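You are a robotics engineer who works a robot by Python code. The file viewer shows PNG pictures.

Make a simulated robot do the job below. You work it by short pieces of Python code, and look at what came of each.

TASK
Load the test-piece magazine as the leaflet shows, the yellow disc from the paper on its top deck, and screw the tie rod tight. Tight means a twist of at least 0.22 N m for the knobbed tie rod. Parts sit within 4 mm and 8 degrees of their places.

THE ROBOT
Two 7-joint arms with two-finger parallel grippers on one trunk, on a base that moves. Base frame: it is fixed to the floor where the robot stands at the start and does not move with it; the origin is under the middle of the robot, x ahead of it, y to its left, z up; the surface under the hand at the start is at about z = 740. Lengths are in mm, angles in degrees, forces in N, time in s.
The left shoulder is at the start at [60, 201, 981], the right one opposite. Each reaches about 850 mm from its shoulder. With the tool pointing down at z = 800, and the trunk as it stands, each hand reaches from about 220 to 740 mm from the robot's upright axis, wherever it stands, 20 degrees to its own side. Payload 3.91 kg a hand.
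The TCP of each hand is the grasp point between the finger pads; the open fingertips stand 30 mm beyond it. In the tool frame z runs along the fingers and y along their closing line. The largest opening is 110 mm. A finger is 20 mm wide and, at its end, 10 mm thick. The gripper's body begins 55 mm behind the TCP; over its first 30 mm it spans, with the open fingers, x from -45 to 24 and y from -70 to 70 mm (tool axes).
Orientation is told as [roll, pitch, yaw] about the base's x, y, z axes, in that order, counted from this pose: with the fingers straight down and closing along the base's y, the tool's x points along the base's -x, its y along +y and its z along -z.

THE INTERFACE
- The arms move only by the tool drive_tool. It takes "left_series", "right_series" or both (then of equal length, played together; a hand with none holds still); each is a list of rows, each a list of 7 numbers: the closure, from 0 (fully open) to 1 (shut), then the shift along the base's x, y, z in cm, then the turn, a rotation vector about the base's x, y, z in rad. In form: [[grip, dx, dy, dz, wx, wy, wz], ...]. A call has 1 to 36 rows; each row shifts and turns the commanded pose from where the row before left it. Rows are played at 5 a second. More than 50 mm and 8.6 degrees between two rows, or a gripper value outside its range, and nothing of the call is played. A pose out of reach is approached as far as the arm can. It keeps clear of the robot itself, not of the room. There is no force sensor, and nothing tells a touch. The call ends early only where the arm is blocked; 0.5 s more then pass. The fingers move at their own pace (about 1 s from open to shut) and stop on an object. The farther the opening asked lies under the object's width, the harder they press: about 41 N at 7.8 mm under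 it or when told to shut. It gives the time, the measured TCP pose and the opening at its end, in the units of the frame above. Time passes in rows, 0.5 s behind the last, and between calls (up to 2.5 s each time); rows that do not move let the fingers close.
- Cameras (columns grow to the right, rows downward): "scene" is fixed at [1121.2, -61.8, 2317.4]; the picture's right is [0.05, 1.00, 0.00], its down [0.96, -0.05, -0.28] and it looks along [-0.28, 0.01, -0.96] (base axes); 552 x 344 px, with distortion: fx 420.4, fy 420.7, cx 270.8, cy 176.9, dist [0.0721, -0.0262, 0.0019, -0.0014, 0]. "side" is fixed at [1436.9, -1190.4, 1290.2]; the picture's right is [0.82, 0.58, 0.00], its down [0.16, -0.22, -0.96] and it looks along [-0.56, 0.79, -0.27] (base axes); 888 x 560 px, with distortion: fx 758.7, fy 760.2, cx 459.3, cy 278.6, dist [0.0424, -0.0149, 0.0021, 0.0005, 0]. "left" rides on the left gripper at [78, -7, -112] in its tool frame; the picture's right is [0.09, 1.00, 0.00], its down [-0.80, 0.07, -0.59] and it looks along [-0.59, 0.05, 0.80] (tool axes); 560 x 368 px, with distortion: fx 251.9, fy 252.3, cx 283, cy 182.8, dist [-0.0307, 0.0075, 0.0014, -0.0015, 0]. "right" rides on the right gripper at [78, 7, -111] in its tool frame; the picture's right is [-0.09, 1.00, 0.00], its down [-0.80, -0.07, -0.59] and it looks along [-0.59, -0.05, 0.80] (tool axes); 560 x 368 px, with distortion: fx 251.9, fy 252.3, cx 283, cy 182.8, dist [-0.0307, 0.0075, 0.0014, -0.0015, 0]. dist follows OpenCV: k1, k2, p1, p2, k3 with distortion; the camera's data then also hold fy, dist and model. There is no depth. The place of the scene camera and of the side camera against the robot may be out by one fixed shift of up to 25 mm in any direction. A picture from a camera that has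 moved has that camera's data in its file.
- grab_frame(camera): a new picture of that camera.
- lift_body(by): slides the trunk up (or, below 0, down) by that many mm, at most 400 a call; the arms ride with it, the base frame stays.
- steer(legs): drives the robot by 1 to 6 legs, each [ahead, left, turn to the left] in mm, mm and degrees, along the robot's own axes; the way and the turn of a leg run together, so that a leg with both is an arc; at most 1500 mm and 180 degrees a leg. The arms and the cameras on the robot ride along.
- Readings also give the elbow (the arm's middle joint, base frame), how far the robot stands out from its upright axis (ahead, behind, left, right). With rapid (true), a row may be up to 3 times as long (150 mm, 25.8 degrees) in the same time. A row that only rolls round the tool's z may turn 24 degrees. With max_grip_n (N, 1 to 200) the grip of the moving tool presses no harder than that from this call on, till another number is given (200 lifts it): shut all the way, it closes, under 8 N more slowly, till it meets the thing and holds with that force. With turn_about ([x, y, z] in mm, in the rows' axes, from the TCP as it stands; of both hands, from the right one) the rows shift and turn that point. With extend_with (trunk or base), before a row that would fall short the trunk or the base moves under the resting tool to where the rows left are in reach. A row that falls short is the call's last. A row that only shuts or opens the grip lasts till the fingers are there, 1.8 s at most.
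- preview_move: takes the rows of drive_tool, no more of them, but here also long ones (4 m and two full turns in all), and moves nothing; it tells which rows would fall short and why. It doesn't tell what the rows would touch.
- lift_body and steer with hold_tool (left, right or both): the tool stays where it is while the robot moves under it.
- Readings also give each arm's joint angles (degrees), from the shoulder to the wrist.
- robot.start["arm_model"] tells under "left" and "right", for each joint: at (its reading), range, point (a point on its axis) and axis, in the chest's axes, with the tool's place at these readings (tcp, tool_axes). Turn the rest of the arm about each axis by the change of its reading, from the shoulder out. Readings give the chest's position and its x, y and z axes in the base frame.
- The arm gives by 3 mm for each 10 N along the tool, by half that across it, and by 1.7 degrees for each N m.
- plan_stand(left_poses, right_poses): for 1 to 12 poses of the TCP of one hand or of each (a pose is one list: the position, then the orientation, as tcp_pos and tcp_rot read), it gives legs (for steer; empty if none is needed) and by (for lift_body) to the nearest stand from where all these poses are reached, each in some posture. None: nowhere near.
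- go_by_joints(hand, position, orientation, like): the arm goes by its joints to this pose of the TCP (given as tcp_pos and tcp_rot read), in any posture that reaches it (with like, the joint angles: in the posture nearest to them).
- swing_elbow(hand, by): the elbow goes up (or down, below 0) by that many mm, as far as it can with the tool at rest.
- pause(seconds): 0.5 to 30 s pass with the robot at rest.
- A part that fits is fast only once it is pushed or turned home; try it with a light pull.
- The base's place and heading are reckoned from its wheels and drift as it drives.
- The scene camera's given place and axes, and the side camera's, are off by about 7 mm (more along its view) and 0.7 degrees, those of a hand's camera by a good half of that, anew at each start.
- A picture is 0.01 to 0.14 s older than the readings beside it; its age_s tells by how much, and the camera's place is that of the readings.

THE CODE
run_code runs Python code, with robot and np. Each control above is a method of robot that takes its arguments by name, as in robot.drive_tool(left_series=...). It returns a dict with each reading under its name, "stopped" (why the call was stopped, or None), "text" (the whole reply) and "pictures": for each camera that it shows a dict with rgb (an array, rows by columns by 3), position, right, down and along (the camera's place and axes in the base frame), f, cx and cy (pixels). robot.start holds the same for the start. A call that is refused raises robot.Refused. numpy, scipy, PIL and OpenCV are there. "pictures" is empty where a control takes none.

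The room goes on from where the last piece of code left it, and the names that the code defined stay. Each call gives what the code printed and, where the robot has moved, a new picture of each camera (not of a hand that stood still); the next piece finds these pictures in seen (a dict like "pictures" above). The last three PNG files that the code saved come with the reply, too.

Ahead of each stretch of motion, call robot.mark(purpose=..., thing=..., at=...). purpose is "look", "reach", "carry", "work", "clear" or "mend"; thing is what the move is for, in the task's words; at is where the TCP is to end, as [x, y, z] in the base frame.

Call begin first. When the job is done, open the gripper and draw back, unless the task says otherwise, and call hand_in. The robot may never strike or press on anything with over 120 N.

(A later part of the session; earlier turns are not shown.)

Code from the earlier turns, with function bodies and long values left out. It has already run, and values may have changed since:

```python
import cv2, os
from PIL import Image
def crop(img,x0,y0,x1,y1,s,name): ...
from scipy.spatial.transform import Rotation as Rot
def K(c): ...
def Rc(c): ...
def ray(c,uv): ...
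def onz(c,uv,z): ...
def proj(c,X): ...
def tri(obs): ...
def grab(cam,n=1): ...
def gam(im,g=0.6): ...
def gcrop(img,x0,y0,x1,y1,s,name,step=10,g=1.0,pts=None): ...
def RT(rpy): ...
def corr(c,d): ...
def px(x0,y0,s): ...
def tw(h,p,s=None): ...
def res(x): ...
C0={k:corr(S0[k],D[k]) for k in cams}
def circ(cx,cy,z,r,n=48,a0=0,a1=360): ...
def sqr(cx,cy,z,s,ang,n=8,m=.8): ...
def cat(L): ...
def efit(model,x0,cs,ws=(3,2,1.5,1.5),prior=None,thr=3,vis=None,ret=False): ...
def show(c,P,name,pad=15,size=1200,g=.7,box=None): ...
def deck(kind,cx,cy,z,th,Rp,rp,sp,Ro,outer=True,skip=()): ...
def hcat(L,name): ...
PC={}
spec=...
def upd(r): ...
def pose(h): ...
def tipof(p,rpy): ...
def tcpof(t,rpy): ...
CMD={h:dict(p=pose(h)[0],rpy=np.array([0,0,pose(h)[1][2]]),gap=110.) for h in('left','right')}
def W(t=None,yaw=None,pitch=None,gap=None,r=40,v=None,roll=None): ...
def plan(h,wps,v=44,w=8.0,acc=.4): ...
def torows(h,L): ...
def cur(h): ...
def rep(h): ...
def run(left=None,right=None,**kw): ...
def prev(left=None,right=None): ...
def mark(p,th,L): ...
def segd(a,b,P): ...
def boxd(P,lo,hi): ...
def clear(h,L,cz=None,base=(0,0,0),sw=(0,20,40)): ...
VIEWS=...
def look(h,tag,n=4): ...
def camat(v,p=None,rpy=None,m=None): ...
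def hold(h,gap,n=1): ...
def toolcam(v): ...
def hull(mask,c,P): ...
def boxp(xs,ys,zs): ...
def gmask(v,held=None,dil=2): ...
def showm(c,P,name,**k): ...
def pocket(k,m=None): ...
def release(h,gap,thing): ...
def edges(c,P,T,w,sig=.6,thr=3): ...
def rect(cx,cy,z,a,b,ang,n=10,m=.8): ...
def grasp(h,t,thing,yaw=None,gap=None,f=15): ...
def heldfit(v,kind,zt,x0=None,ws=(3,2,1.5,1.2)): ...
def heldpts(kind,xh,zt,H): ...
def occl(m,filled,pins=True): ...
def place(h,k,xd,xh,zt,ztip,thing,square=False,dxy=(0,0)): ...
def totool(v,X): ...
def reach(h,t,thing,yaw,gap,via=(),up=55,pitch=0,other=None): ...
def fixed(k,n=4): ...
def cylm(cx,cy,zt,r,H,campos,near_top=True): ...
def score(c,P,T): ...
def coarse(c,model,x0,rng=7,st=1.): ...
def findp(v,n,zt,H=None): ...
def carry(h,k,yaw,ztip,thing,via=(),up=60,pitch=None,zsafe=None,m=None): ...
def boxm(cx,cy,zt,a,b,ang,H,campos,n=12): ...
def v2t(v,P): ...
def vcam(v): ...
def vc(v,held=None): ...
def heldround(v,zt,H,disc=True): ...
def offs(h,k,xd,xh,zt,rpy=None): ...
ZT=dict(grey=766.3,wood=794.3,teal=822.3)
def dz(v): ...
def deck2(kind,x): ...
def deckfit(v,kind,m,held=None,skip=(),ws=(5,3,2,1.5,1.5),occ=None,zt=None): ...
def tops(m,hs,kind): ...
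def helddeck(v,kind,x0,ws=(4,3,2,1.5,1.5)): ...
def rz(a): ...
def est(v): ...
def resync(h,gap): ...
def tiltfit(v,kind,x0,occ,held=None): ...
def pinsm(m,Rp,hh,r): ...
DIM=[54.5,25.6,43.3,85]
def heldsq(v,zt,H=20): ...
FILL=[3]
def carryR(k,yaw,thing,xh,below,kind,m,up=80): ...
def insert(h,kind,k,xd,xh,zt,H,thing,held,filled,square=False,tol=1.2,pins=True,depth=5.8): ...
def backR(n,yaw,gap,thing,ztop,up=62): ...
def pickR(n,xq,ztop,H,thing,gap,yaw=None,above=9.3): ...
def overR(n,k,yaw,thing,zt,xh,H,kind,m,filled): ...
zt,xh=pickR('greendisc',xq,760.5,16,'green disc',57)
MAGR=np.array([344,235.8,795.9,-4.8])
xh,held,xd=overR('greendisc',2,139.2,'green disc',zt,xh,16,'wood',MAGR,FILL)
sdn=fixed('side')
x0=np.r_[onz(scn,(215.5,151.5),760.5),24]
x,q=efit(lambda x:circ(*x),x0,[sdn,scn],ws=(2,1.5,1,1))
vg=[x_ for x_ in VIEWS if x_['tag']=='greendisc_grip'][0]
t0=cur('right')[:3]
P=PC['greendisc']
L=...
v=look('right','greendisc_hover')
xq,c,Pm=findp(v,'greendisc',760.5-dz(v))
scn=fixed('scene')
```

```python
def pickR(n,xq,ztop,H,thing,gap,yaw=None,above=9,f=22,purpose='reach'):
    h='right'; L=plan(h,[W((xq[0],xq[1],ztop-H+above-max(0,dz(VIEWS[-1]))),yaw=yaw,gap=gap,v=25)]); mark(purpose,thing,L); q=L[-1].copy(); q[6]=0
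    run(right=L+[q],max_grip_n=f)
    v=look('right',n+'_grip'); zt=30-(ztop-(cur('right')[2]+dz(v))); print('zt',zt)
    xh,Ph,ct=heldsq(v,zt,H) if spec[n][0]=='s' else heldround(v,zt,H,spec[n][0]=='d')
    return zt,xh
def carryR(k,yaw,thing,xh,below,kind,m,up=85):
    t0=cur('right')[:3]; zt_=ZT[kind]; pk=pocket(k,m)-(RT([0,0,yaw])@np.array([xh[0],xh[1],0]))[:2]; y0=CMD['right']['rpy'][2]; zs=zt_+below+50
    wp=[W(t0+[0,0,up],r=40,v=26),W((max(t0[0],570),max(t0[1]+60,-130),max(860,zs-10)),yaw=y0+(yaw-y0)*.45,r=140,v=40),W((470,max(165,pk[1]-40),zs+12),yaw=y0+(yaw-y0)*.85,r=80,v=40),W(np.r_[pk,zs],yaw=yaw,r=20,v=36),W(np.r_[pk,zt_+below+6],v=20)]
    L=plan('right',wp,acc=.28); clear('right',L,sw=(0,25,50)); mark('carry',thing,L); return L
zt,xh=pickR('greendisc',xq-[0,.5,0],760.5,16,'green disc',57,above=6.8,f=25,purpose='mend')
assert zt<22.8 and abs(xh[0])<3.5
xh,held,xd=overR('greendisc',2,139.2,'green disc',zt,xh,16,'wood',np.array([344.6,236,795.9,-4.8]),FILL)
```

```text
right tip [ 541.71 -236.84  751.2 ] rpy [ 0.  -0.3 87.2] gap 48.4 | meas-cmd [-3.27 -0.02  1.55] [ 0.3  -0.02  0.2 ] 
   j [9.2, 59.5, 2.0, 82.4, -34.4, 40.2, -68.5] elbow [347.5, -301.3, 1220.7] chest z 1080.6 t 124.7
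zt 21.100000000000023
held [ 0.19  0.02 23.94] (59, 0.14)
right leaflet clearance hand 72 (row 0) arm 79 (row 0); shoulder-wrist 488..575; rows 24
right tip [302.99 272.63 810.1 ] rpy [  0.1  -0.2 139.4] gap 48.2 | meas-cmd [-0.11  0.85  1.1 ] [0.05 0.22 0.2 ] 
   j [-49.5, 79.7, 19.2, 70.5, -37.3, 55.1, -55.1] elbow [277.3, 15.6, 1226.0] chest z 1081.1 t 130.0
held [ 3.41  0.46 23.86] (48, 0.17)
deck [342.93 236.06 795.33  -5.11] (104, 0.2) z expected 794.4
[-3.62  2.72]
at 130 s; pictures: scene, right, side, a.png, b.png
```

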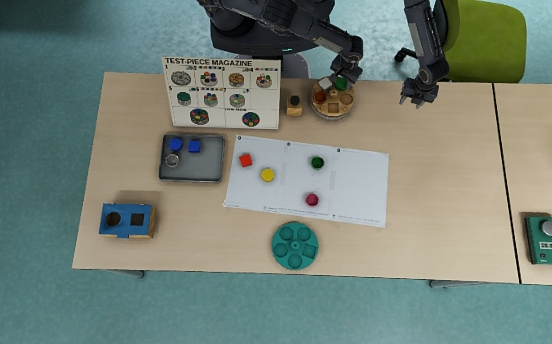

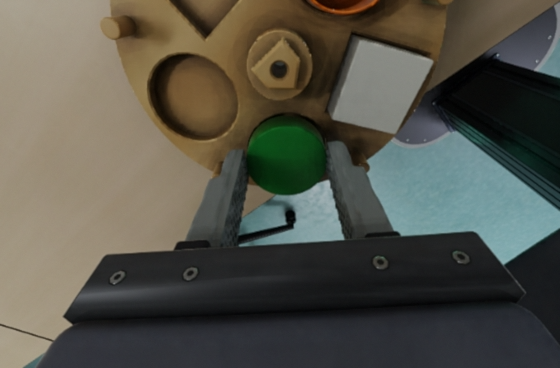

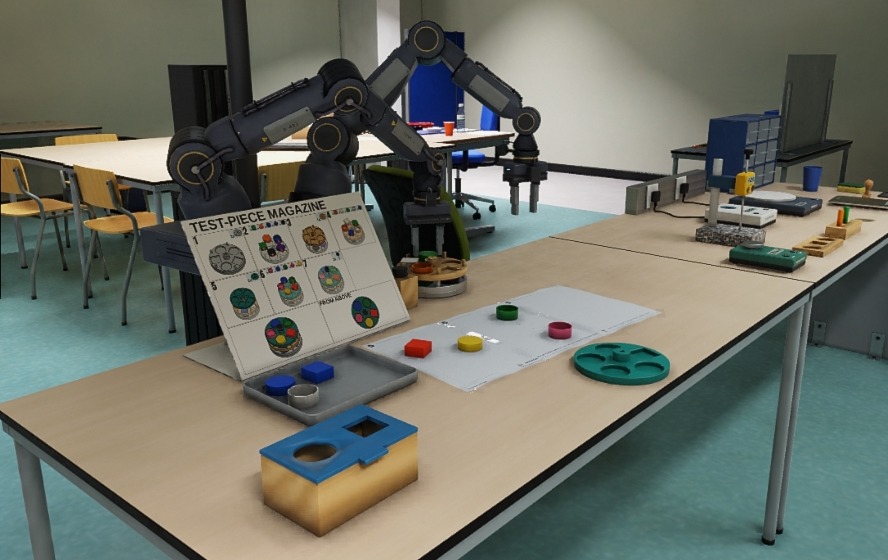

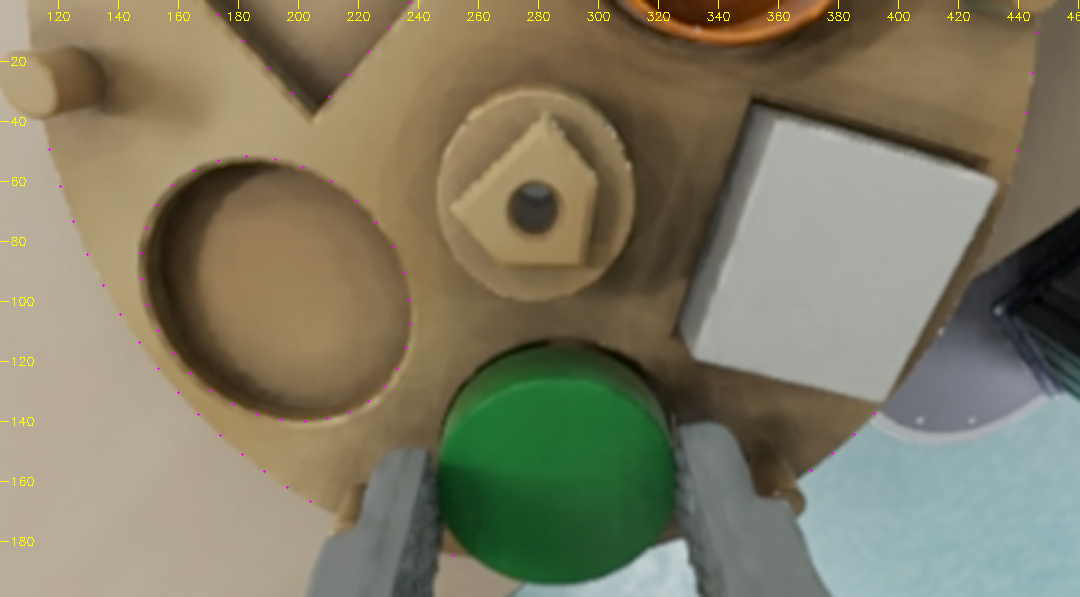

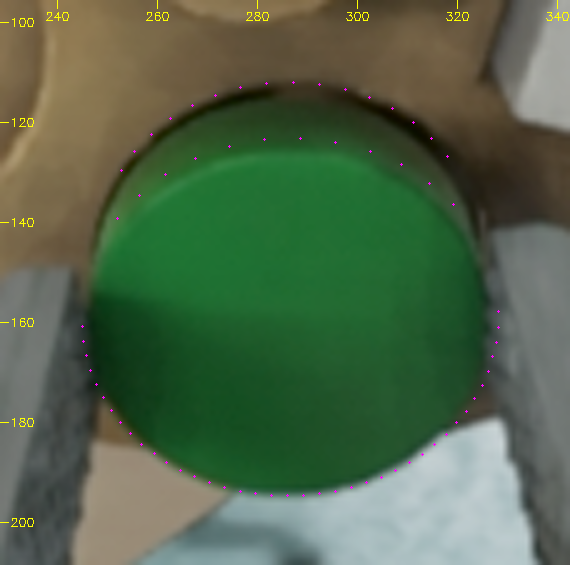

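```python
v=VIEWS[-1]; ct=vcam(v)
def heldz(v,r,H,z0,x0=0.,disc=True):
    ct=vcam(v); m=lambda x:cylm(x[0],x[1],x[2],r,-H,ct['position'],disc)
    best=max((score(ct,*m([x,0,z])),x,z) for x in np.arange(x0-3,x0+3.1,.5) for z in np.arange(z0-2,z0+6.1,.5))
    x,q=efit(m,[best[1],0,best[2]],[ct],ws=(1.2,1,1),prior=[9,.5,9]); print('held xyz',x,q); return x,m(x)[0],ct
xz,Ph,ct=heldz(v,23.94,16,22); show(ct,Ph,'b.png',size=700)
heldz([x_ for x_ in VIEWS if x_['tag']=='greendisc_grip'][-1],23.94,16,20)
zt=xz[2]; xh=np.array([xz[0],xz[1],23.94]); print(offs('right',2,xd,xh,zt)-cur('right')[:2], 'gap below',cur('right')[2]-(zt-14)-xd[2])
```

```text
held xyz [-0.15  0.07 25.44] (58, 0.17)
held xyz [ 0.17  0.01 21.13] (59, 0.13)
[-1.19  0.11] gap below 2.23369487761056
at 130 s; pictures: b.png
```

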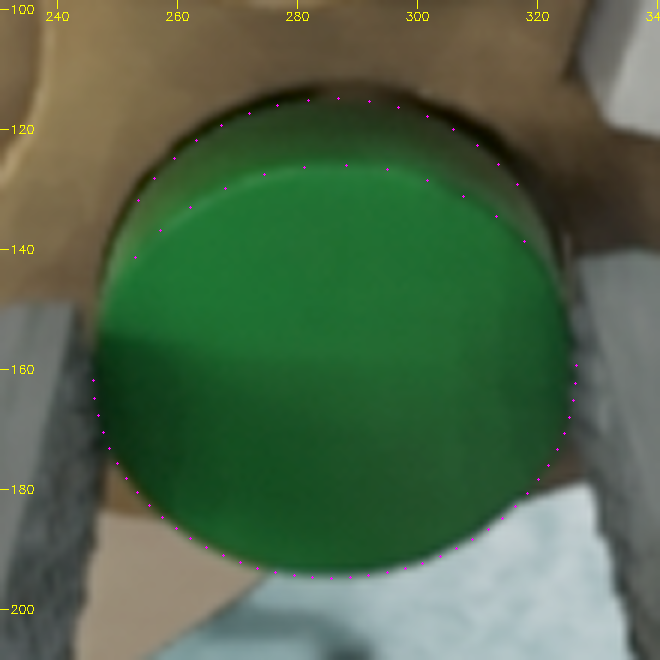

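```python
v=look('right','greendisc_over2'); xz,Ph,ct=heldz(v,23.94,16,22); zt=xz[2]; xh=np.array([xz[0],xz[1],23.94]); held=heldpts('d',xh,zt,16)
xd,c=deckfit(v,'wood',xd,held,occ=occl(xd,FILL),ws=(3,2,1.5,1.5))
assert 23<zt<27
xd=insert('right','wood',2,xd,xh,zt,16,'green disc',held,FILL,tol=1.35)
heldz(VIEWS[-1],23.94,16,22)
```

```text
held xyz [ 3.05  0.38 21.66] (46, 0.17)
deck [342.93 236.07 795.29  -5.1 ] (103, 0.21) z expected 794.4
Traceback (most recent call last):
  File "code57", line 4, in <module>
    assert 23<zt<27
           ^^^^^^^^
AssertionError
at 130 s; pictures: none, as the robot has not moved
```

```python
def heldtop(v,r,z0,x0=0.):
    ct=vcam(v); m=lambda x:circ(x[0],x[1],x[2],r,72)
    best=max((score(ct,*m([x,0,z])),x,z) for x in np.arange(x0-4,x0+4.1,.5) for z in np.arange(z0-3,z0+6.1,.5))
    x,q=efit(m,[best[1],0,best[2]],[ct],ws=(1.2,1,1),prior=[9,.5,9]); print('held top',x,q); return x,m(x)[0],ct
heldtop([x_ for x_ in VIEWS if x_['tag']=='greendisc_grip'][-1],23.94,20)
heldtop(VIEWS[-2],23.94,22); xz,Ph,ct=heldtop(v,23.94,22)
hcat([show(ct,Ph,None,size=700),show(ct,circ(3.05,.38,21.66,23.94,72)[0],None,size=700)],'b.png')
```

```text
held top [ 0.39 -0.16 20.88] (57, 0.23)
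held top [ 0.6   0.08 24.56] (60, 0.11)
held top [ 0.6   0.08 24.56] (59, 0.11)
at 130 s; pictures: b.png
```

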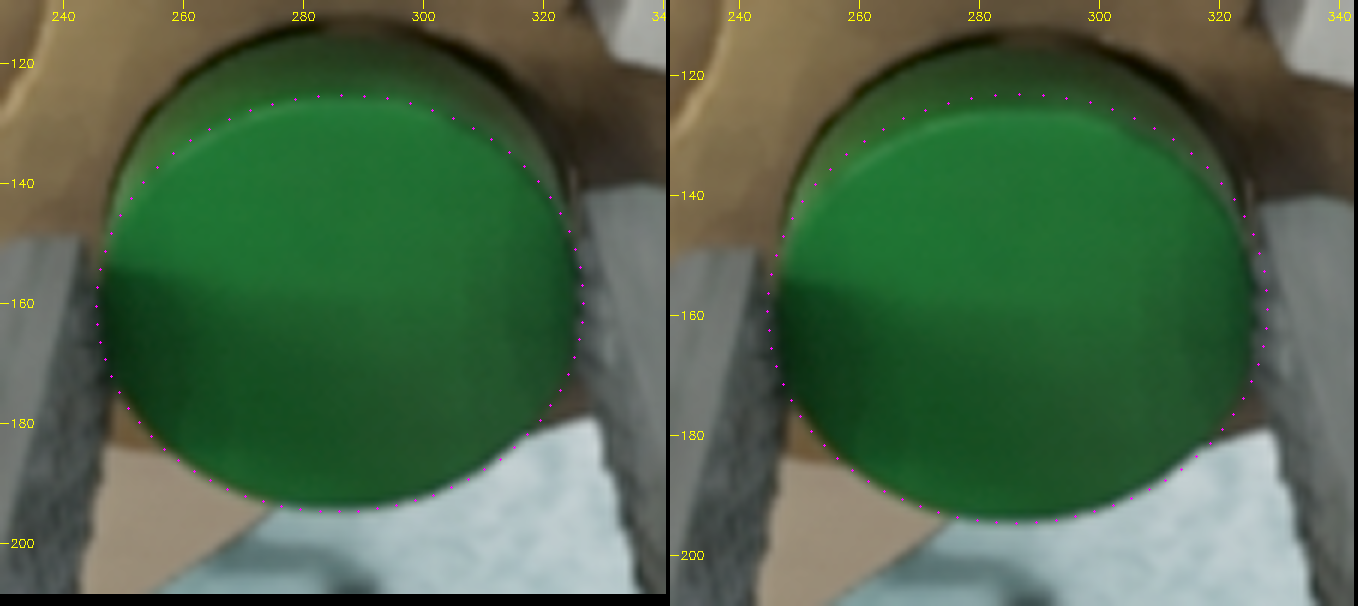

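```python
zt=24.9; xh=np.array([.3,.07,23.94]); held=heldpts('d',xh,zt,16)
xd=insert('right','wood',2,xd,xh,zt,16,'green disc',held,FILL,tol=1.2)
heldtop(VIEWS[-1],23.94,22)
```

```text
error [-1.54  0.4 ] yaw 0.0 gap below 2.806514998394732
right tip [301.53 273.39 809.3 ] rpy [  0.1  -0.1 139.4] gap 48.2 | meas-cmd [-0.23  1.3   0.61] [-0.01  0.14  0.2 ] 
   j [-49.8, 79.8, 19.2, 70.5, -37.3, 55.0, -54.9] elbow [272.4, 16.0, 1222.9] chest z 1081.1 t 130.5
deck [343.86 235.27 795.69  -5.1 ] (110, 0.19) z expected 795.0
error [ 0.78 -0.76] yaw 0.0 gap below 2.1007390655504423
right tip [301.27 273.66 804.7 ] rpy [  0.1   0.  139.4] gap 48.0 | meas-cmd [-1.    2.05  3.71] [-0.08  0.07  0.2 ] 
   j [-49.7, 80.3, 18.9, 70.3, -37.5, 54.7, -54.9] elbow [276.3, 18.9, 1221.0] chest z 1081.2 t 131.2
deck [342.55 236.59 792.65  -5.3 ] (100, 0.21) z expected 792.4
final error [-0.87  1.16] bottom below rim 2.5573123134000753
held top [ 4.66 -0.   17.35] (46, 0.34)
at 131 s; pictures: scene, right, side, a.png
```

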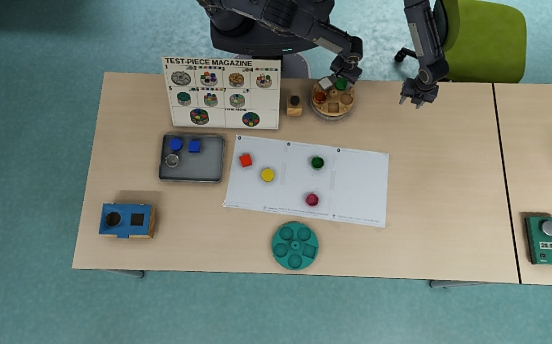

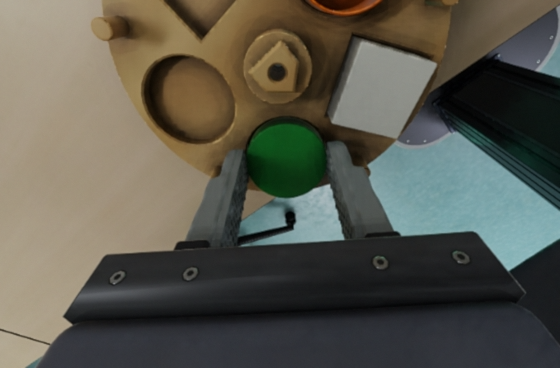

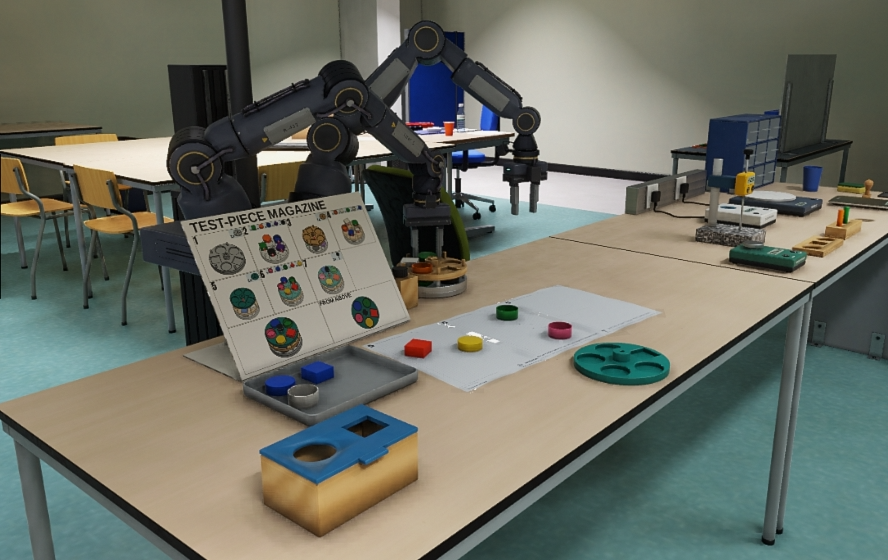

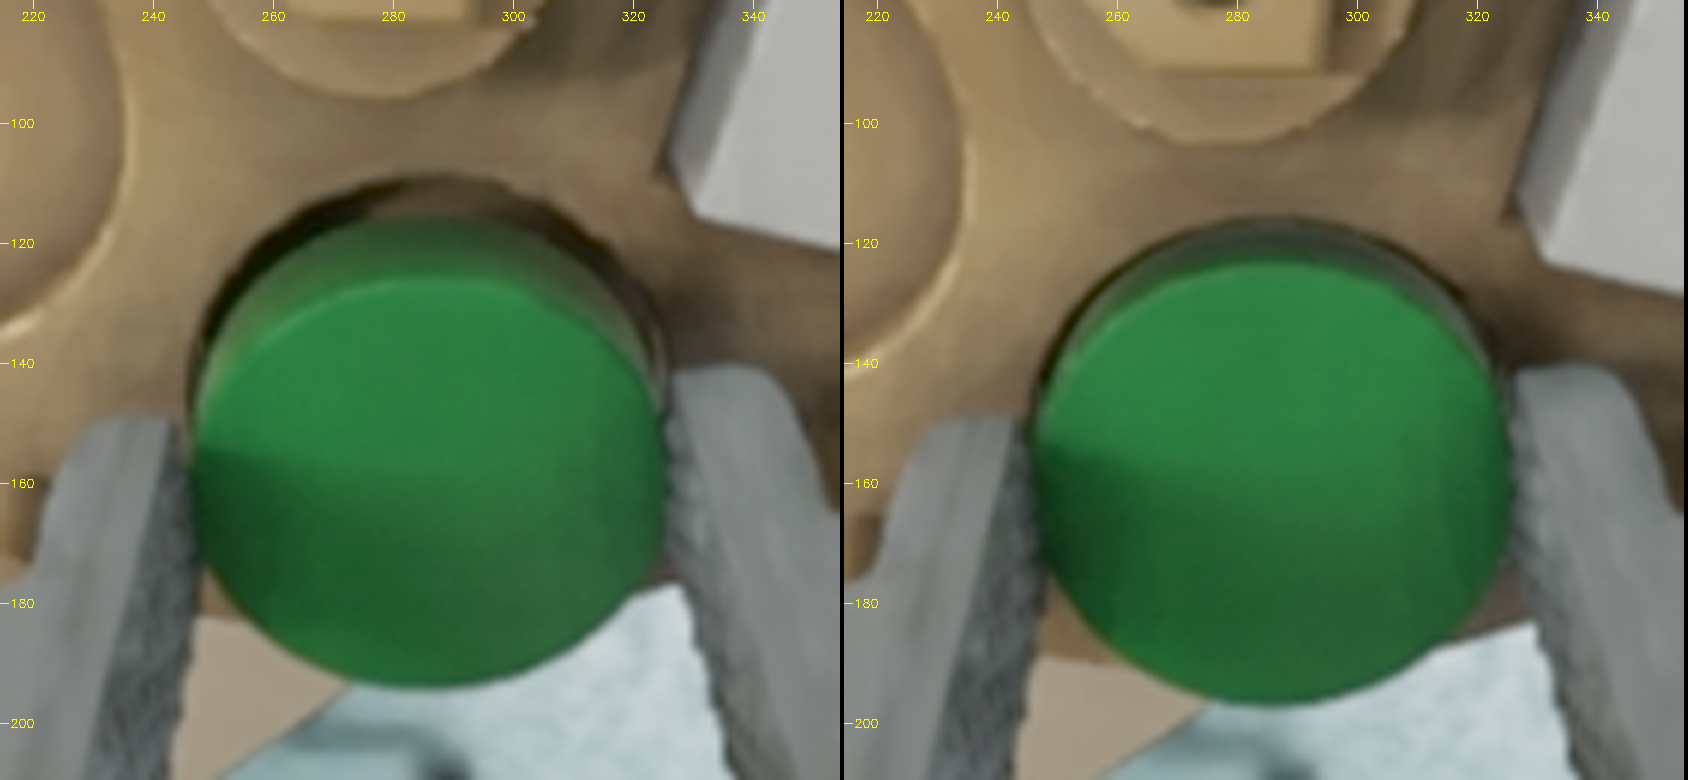

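```python
def tiltdisc(x,r,d=0,n=72):
    P,T=circ(0,0,d,r,n); R=Rot.from_euler('y',x[3],degrees=True).as_matrix(); return P@R.T+np.array(x[:3]),T@R.T
def heldtilt(v,r,z0):
    ct=vcam(v); m=lambda x:tiltdisc(x,r)
    best=max((score(ct,*m([x,0,z,a])),x,z,a) for x in np.arange(-2,3.1,.5) for z in np.arange(z0-3,z0+3.1,1) for a in np.arange(-12,12.1,2))
    x,q=efit(m,[best[1],0,best[2],best[3]],[ct],ws=(1.2,1,1),prior=[9,.5,3,20]); print('x y z tilt',x,q); return x,ct
vg=[x_ for x_ in VIEWS if x_['tag']=='greendisc_grip'][-1]
heldtilt(vg,23.94,21); heldtilt(VIEWS[-2],23.94,24); v=VIEWS[-1]; xt_,ct=heldtilt(v,23.94,24)
B=tiltdisc(xt_,23.94,16,4)[0]; print('bottom near/far',B[0],B[2])
pc=totool(v,np.r_[pocket(2,xd),xd[2]]); print('pocket centre in tool',pc,'rim near/far',pc[0]+25.6,pc[0]-25.6)
show(ct,np.vstack([tiltdisc(xt_,23.94)[0],circ(*pc,25.6)[0]]),'b.png',size=800)
```

```text
x y z tilt [-2.23 -0.06 24.5  -7.14] (49, 0.29)
x y z tilt [ 0.62  0.04 24.54  0.12] (60, 0.11)
x y z tilt [ 0.73 -0.01 24.52 -7.31] (59, 0.13)
bottom near/far [22.44 -0.01 43.43] [-25.05  -0.01  37.34]
pocket centre in tool [-1.11 -0.24 38.34] rim near/far 24.48521596832914 -26.714784031670863
at 131 s; pictures: b.png
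```

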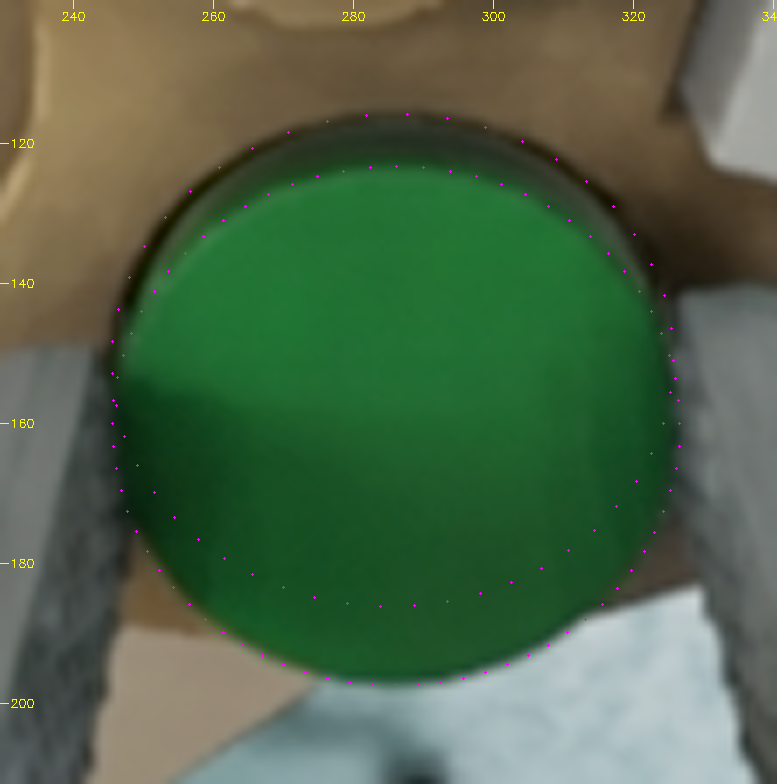

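```python
t0=cur('right')[:3]; tx=RT(CMD['right']['rpy'])[:,0]
L=plan('right',[W(t0+2.0*tx+[0,0,.7],v=4)]); mark('mend','green disc',L); run(right=L)
v2=look('right','greendisc_eased'); xt_,ct=heldtilt(v2,23.94,24); xd2,c=deckfit(v2,'wood',xd,held,occ=occl(xd,FILL),ws=(4,2,1.5,1.5))
B=tiltdisc(xt_,23.94,16,4)[0]; print('bottom near/far',B[0],B[2]); pc=totool(v2,np.r_[pocket(2,xd2),xd2[2]]); print('pocket centre in tool',pc)
hcat([gcrop(vv_['c']['rgb'],215,80,355,210,6,None,g=.6,step=20) for vv_ in(v,v2)],'a.png')
```

```text
right tip [301.27 273.66 804.7 ] rpy [  0.1   0.  139.4] gap 48.0 | meas-cmd [-2.51  3.36  3.01] [-0.08  0.07  0.2 ] 
   j [-49.7, 80.3, 18.9, 70.4, -37.5, 54.6, -54.9] elbow [275.9, 18.0, 1223.8] chest z 1081.2 t 131.5
x y z tilt [ 0.65 -0.03 24.64 -7.47] (59, 0.11)
deck [343.96 235.32 793.24  -5.38] (102, 0.22) z expected 793.1
bottom near/far [22.31 -0.03 43.62] [-25.16  -0.03  37.39]
pocket centre in tool [-1.22 -0.27 38.45]
at 132 s; pictures: scene, side, a.png
```

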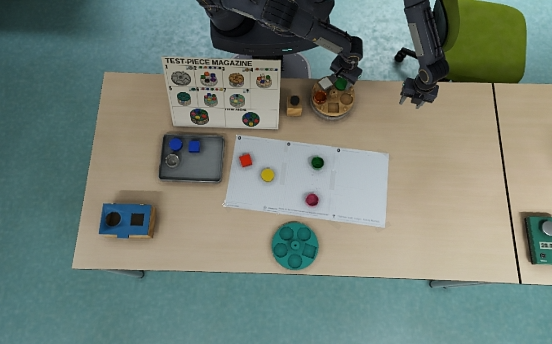

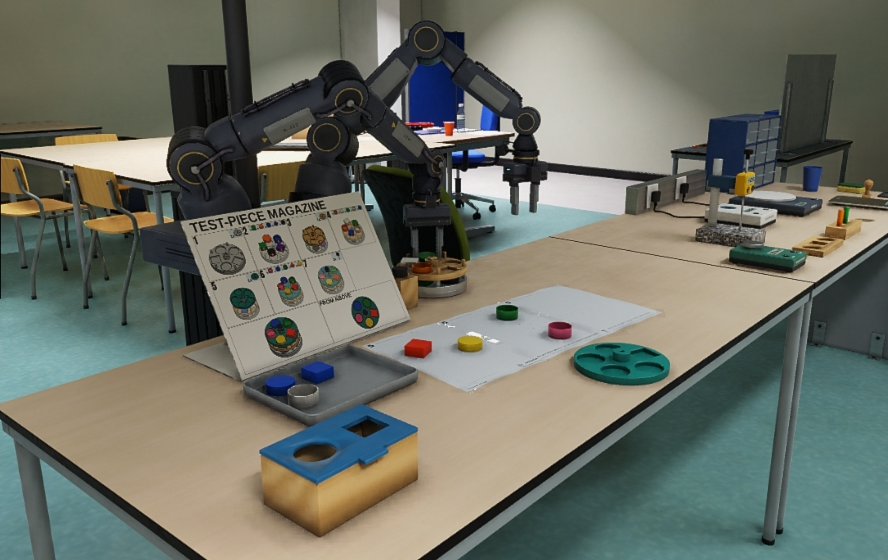

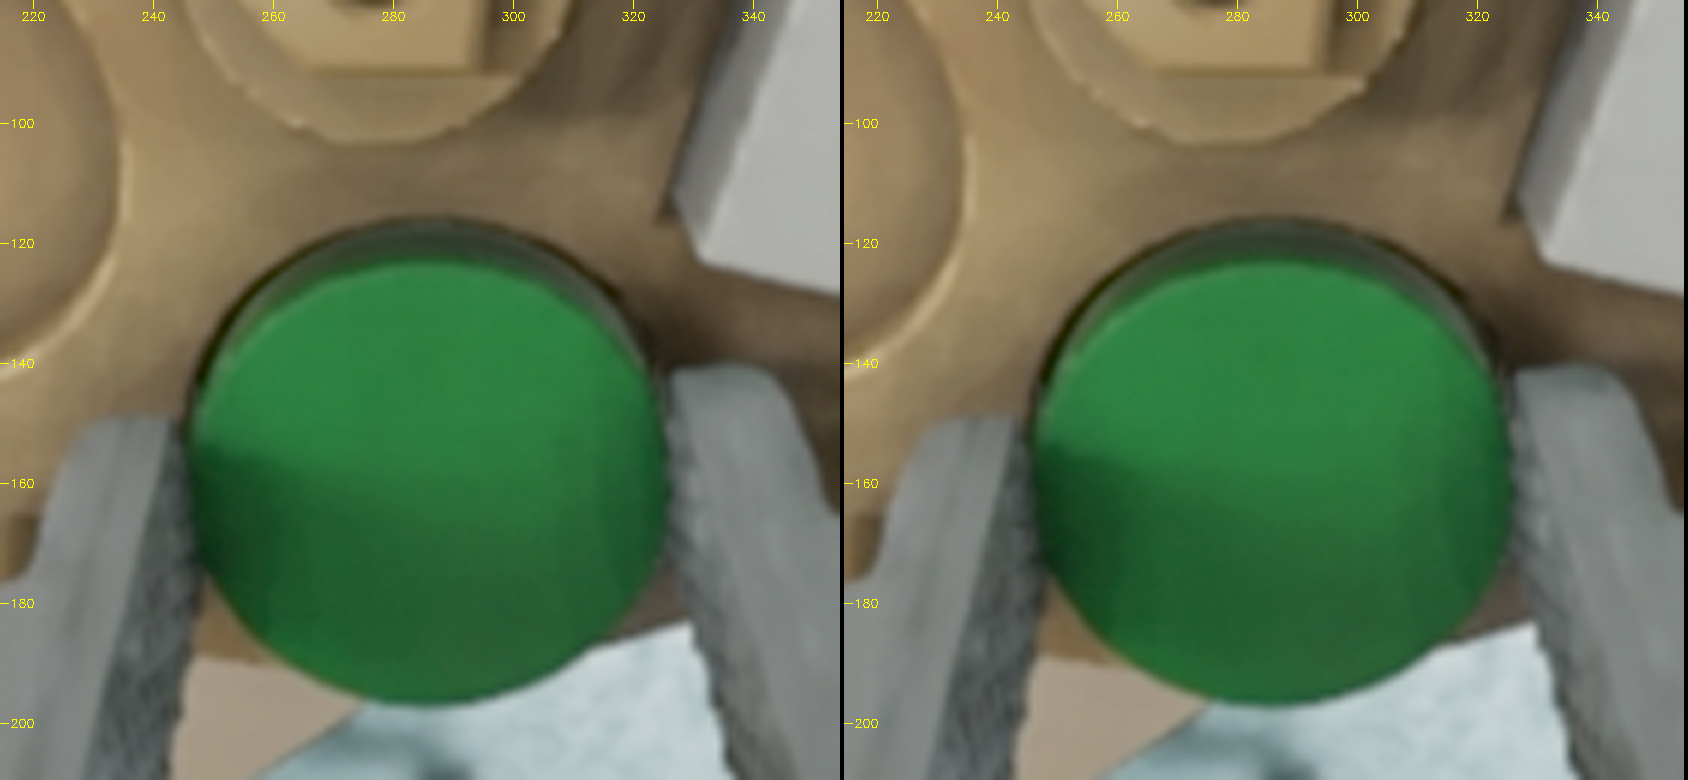

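```python
t0=cur('right')[:3]
L=plan('right',[W(t0+[0,0,3.2],v=4)]); L+=[L[-1].copy()]; mark('mend','green disc',L); run(right=L)
v3=look('right','greendisc_eased2'); xt_,ct=heldtilt(v3,23.94,24); xd2,c=deckfit(v3,'wood',xd,held,occ=occl(xd,FILL),ws=(4,2,1.5,1.5))
B=tiltdisc(xt_,23.94,16,4)[0]; print('bottom near/far',B[0],B[2]); pc=totool(v3,np.r_[pocket(2,xd2),xd2[2]]); print('pocket centre in tool',pc)
hcat([gcrop(vv_['c']['rgb'],215,80,355,210,6,None,g=.6,step=20) for vv_ in(v2,v3)],'a.png')
scn=fixed('scene')
for box in((470,100,552,330),(60,150,160,300),(230,190,400,300)):
    a,b=[cv2.cvtColor(s['rgb'],cv2.COLOR_RGB2GRAY)[box[1]:box[3],box[0]:box[2]].astype(np.float32) for s in(C0['scene'],scn)]; print(box,cv2.phaseCorrelate(a,b))
```

```text
right tip [302.43 269.99 806.  ] rpy [  0.1  -0.1 139.3] gap 48.0 | meas-cmd [-1.31 -0.34  1.11] [-0.01  0.14  0.1 ] 
   j [-49.4, 80.0, 19.0, 70.7, -37.4, 54.6, -55.1] elbow [275.1, 15.7, 1223.6] chest z 1081.1 t 132.2
x y z tilt [ 0.62 -0.02 24.71 -7.49] (58, 0.13)
deck [342.85 236.36 795.35  -5.35] (105, 0.22) z expected 795.3
bottom near/far [22.27 -0.02 43.7 ] [-25.2   -0.02  37.45]
pocket centre in tool [-2.74 -0.3  39.54]
(470, 100, 552, 330) ((-0.0014588767494174704, 0.004660849774538178), 0.9960973549330676)
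(60, 150, 160, 300) ((0.005745155223472409, -0.020354242753100493), 1.0017983509381612)
(230, 190, 400, 300) ((0.0006981097561862271, -0.013445637649020625), 0.9937944179994088)
at 132 s; pictures: scene, side, a.png
```

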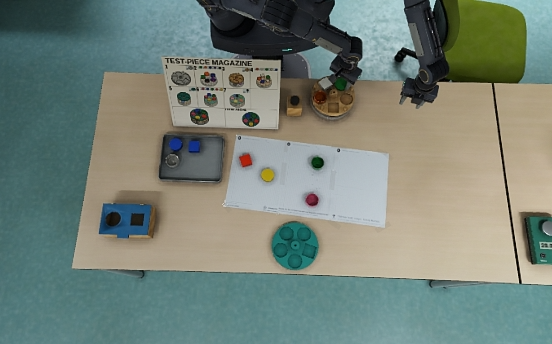

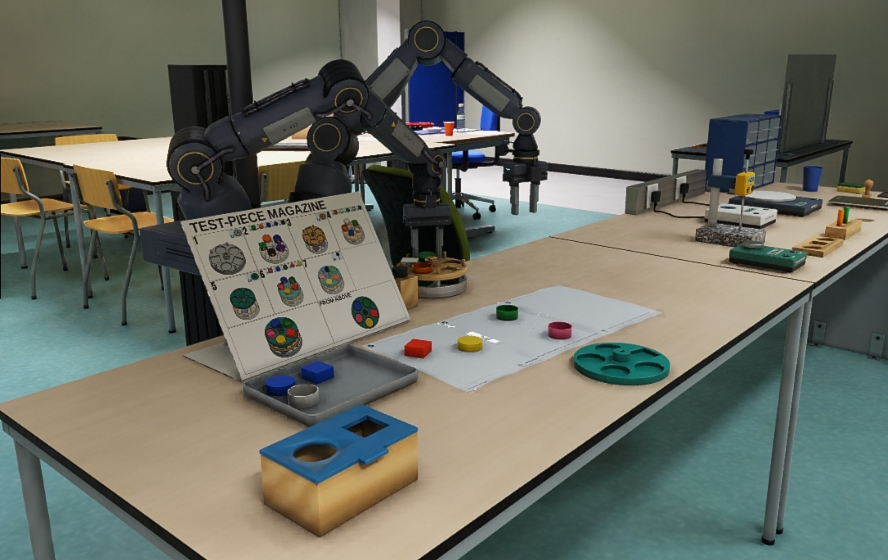

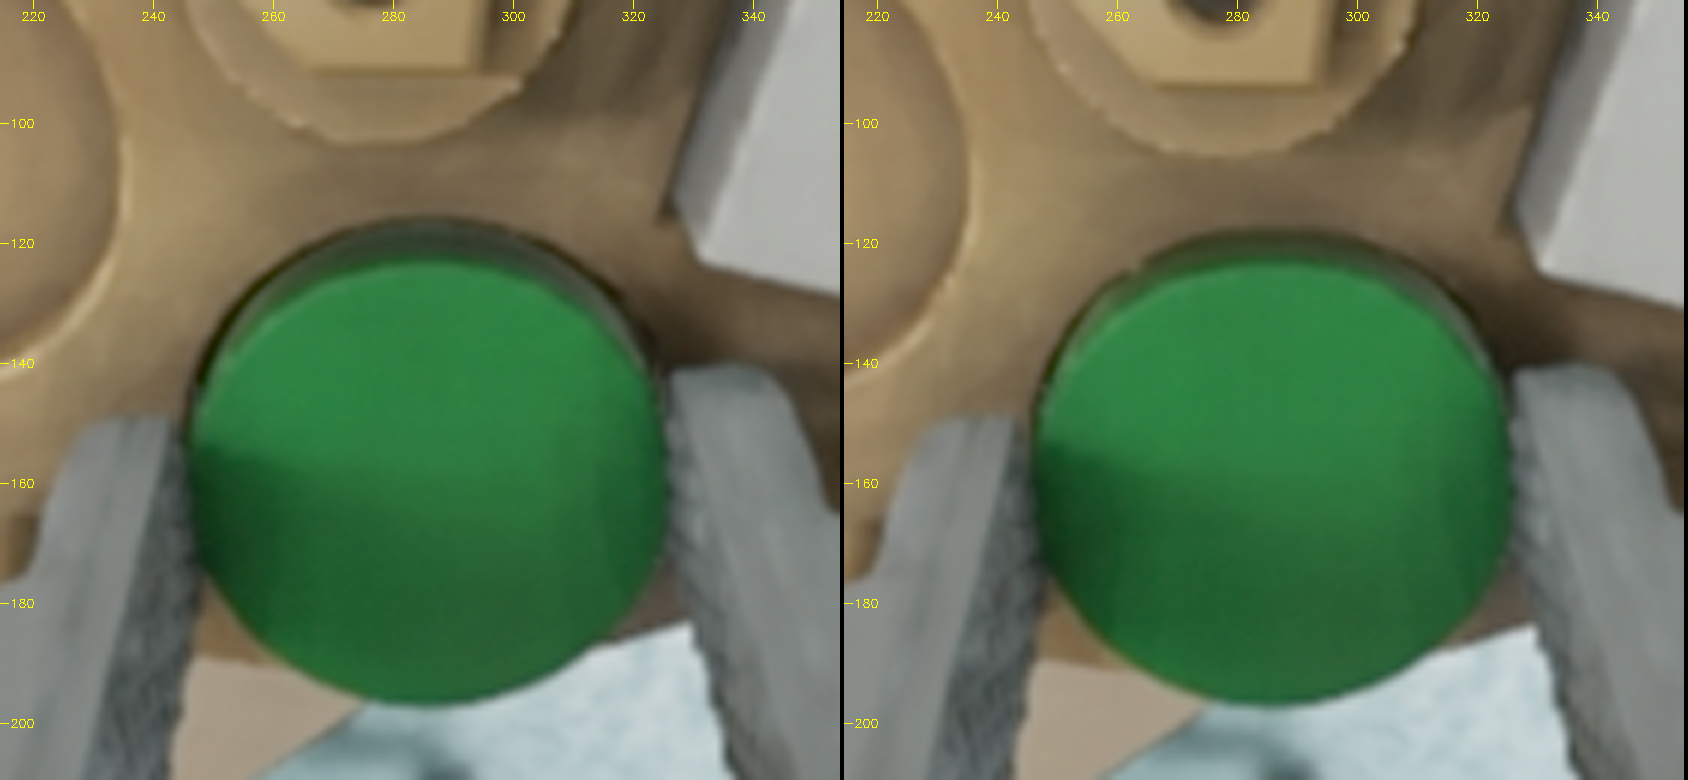

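```python
t0=cur('right')[:3]
L=plan('right',[W(t0+[0,0,-2.0],v=4)]); mark('mend','green disc',L); q=L[-1].copy(); q[6]=56; run(right=L+[q])
v4=look('right','greendisc_rel'); xd2,c=deckfit(v4,'wood',xd2,held,occ=occl(xd2,FILL),ws=(4,2,1.5,1.5)); pc=totool(v4,np.r_[pocket(2,xd2),xd2[2]]); print('pocket centre in tool',pc)
ct=vcam(v4); m=lambda x:tiltdisc(x,23.94)
best=max((score(ct,*m([x,0,z,a])),x,z,a) for x in np.arange(-5,3.1,.5) for z in np.arange(23,33.1,1) for a in np.arange(-10,4.1,2))
x,q=efit(m,[best[1],0,best[2],best[3]],[ct],ws=(1.5,1,1),prior=[9,2,3,20]); print('x y z tilt',x,q,'top above deck',pc[2]-x[2])
hcat([gcrop(v3['c']['rgb'],215,80,355,210,6,None,g=.6,step=20),show(ct,m(x)[0],None,box=(215,80,355,210),size=840)],'a.png')
```

```text
right tip [303.79 272.35 804.8 ] rpy [  0.2  -0.1 139.3] gap 56.1 | meas-cmd [0.09 2.06 1.91] [-0.09  0.21  0.1 ] 
   j [-49.5, 80.3, 19.0, 70.3, -37.4, 54.8, -55.2] elbow [278.7, 18.0, 1219.9] chest z 1081.1 t 133.2
deck [343.18 235.35 794.05  -5.9 ] (101, 0.19) z expected 793.3
pocket centre in tool [-1.82 -0.28 38.84]
x y z tilt [ 4.26 -0.21 25.26 -9.26] (68, 0.19) top above deck 13.581393714454073
at 133 s; pictures: scene, right, side, a.png
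```

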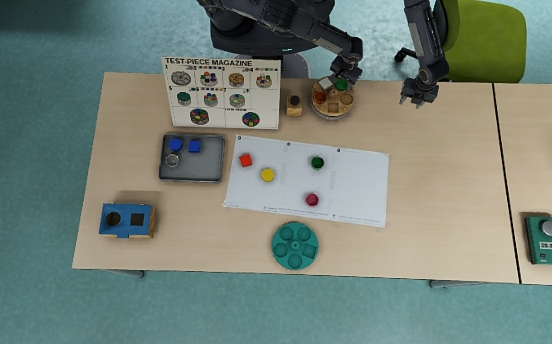

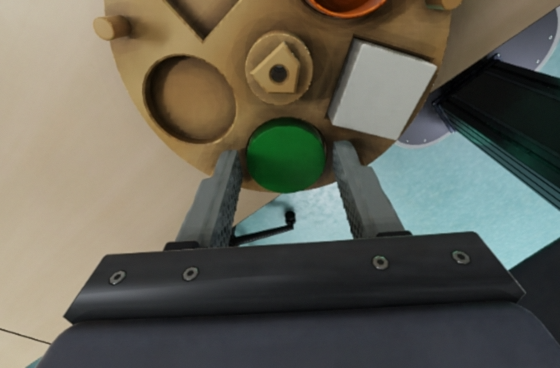

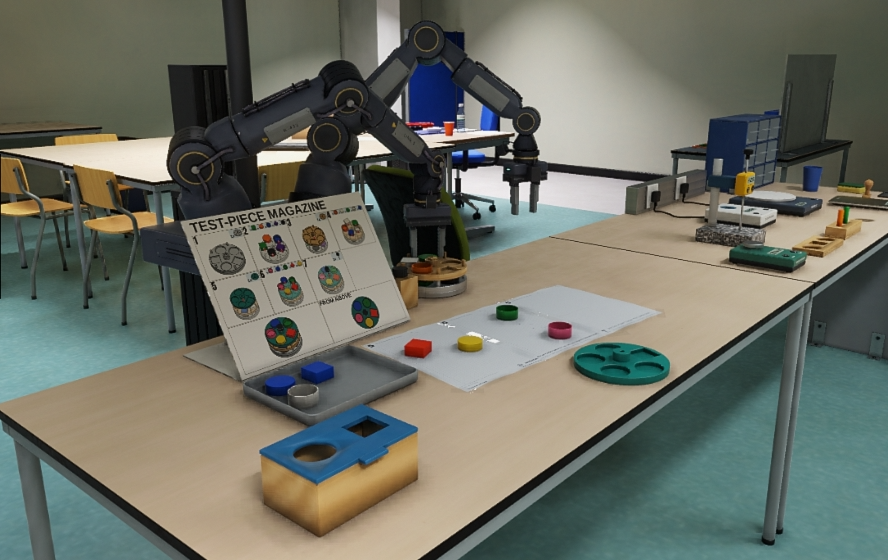

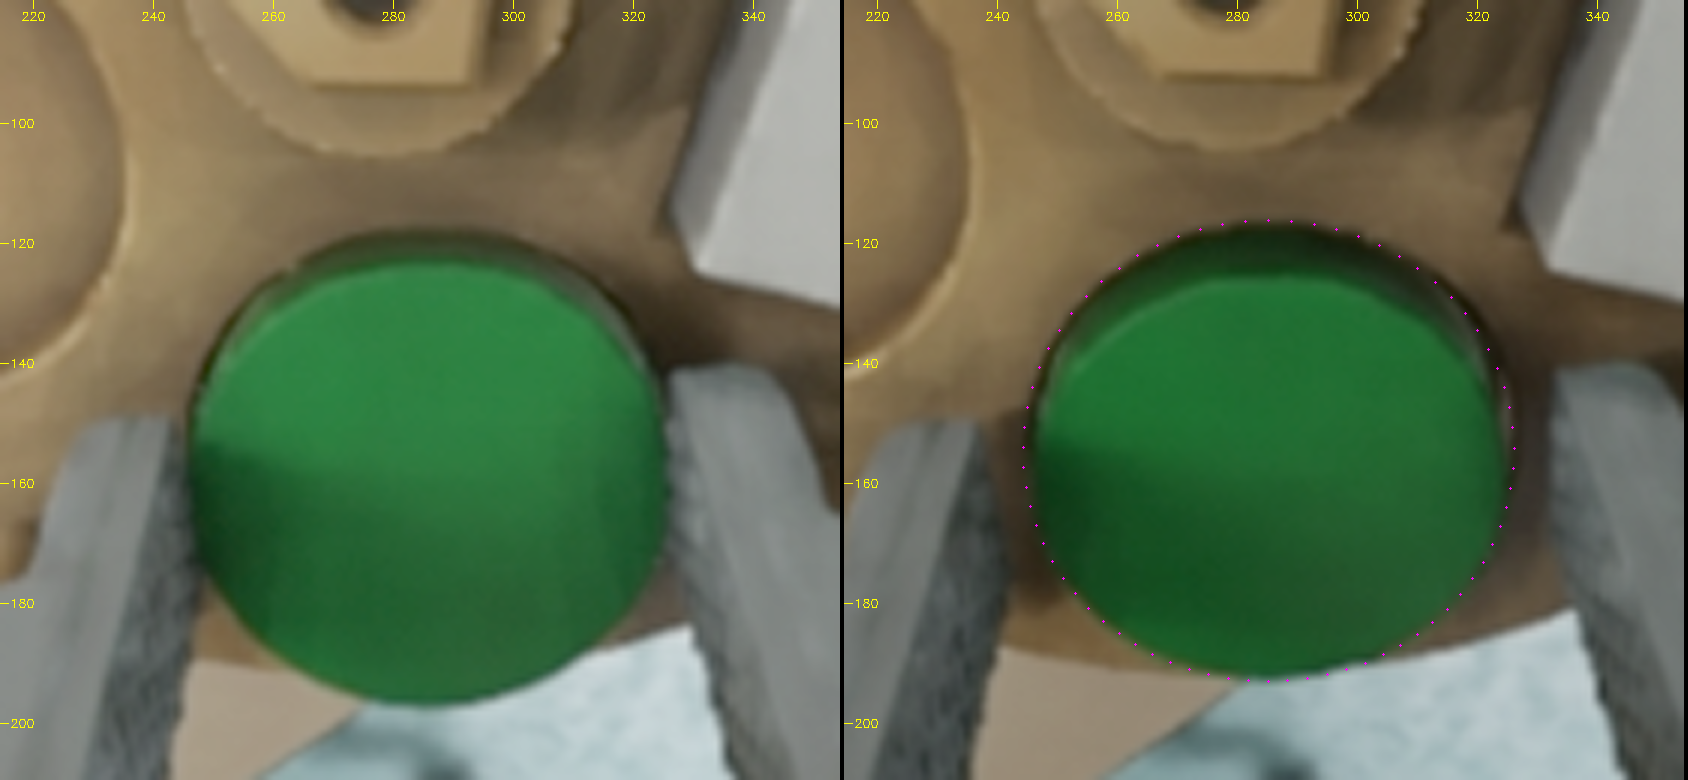

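```python
x,q=efit(m,[-2,0,28.7,0],[ct],ws=(1.5,1,1),prior=[9,2,3,20]); print('x y z tilt',x,q,'top above deck',pc[2]-x[2]); show(ct,m(x)[0],'b.png',box=(215,80,355,210),size=700)
assert abs(x[3])<2.5 and pc[2]-x[2]<11.5
FILL.append(2); PC['silver'][:2]=[567.5,-407]
xq=backR('silver',118,58,'silver cap',766)
```

```text
x y z tilt [-1.34 -0.6  29.04 -0.35] (71, 0.17) top above deck 9.801763623350862
right leaflet clearance hand 81 (row 9) arm 85 (row 22); shoulder-wrist 506..575; rows 23
right tip [ 566.74 -407.46  793.6 ] rpy [ -0.2  -0.2 118.1] gap 57.0 | meas-cmd [-0.8 -0.6  1.6] [ 0.27 -0.08  0.1 ] 
   j [29.5, 56.9, 12.9, 65.4, -35.8, 55.5, -121.1] elbow [305.9, -396.5, 1204.7] chest z 1079.6 t 138.3
silver [ 569.98 -406.94   23.17] (56, 0.31)
at 138 s; pictures: scene, right, side, b.png, a.png
```

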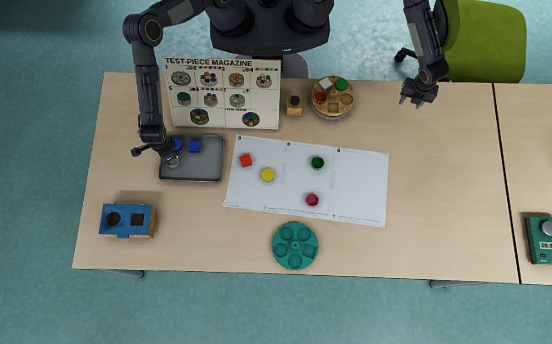

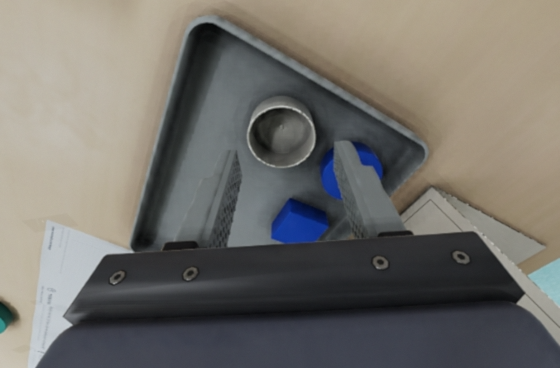

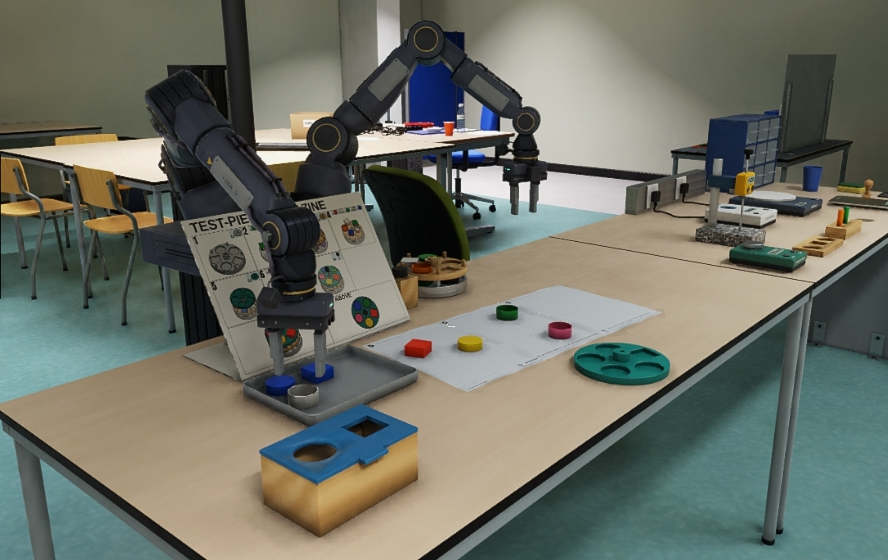

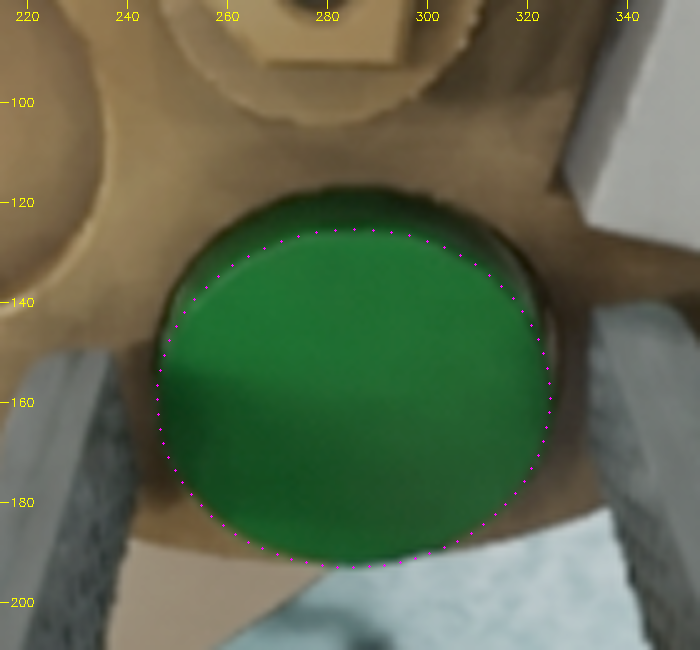

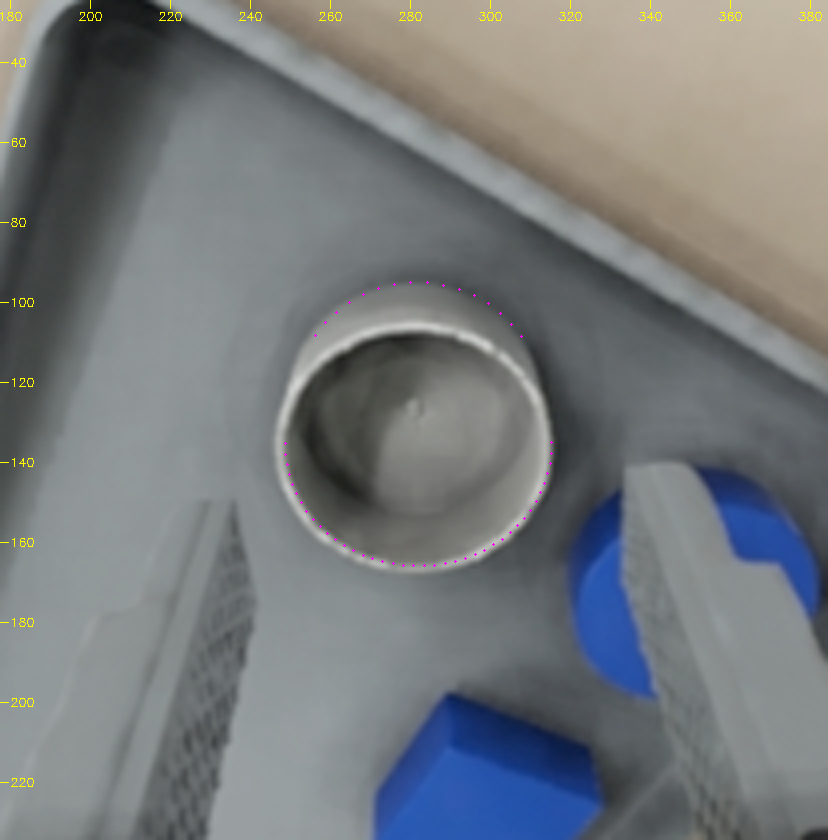

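```python
zt,xh=pickR('silver',[570.4,-406.5],766,21,'silver cap',56,above=9.5,f=20)
vg=VIEWS[-1]; xh,Ph,ct=heldround(vg,zt,21,False); im1=show(ct,Ph,None,size=600)
assert 46<vg['gap']<49.5 and abs(xh[0])<3.5
MAGR=np.array([343.8,236,795.9,-5.3])
xh,held,xd=overR('silver',1,66.8,'silver cap',zt,xh,21,'wood',MAGR,FILL)
Image.fromarray(im1).save('c.png')
```

```text
right tip [ 570.47 -405.14  755.5 ] rpy [ -0.1  -0.3 118.1] gap 47.4 | meas-cmd [0.1  1.2  2.45] [0.31 0.05 0.1 ] 
   j [29.7, 62.1, 12.1, 62.5, -36.6, 53.1, -121.0] elbow [319.1, -398.4, 1176.6] chest z 1079.6 t 140.9
zt 18.450000000000045
held [ 0.19 -0.19 23.64] (47, 0.08)
held [ 0.19 -0.19 23.64] (47, 0.08)
right leaflet clearance hand 89 (row 15) arm 67 (row 0); shoulder-wrist 506..593; rows 27
right tip [364.84 287.74 811.6 ] rpy [ 0.2 -0.2 67. ] gap 47.4 | meas-cmd [-0.35  1.29  0.25] [0.26 0.11 0.2 ] 
   j [-53.0, 83.3, 5.8, 56.2, -20.2, 58.6, 0.8] elbow [260.7, 41.0, 1208.9] chest z 1079.9 t 146.8
held [ 1.04 -0.05 23.2 ] (49, 0.21)
deck [342.9  236.44 795.78  -5.63] (105, 0.17) z expected 795.7
[-0.14  1.05]
at 147 s; pictures: scene, right, side, a.png, b.png, c.png
```

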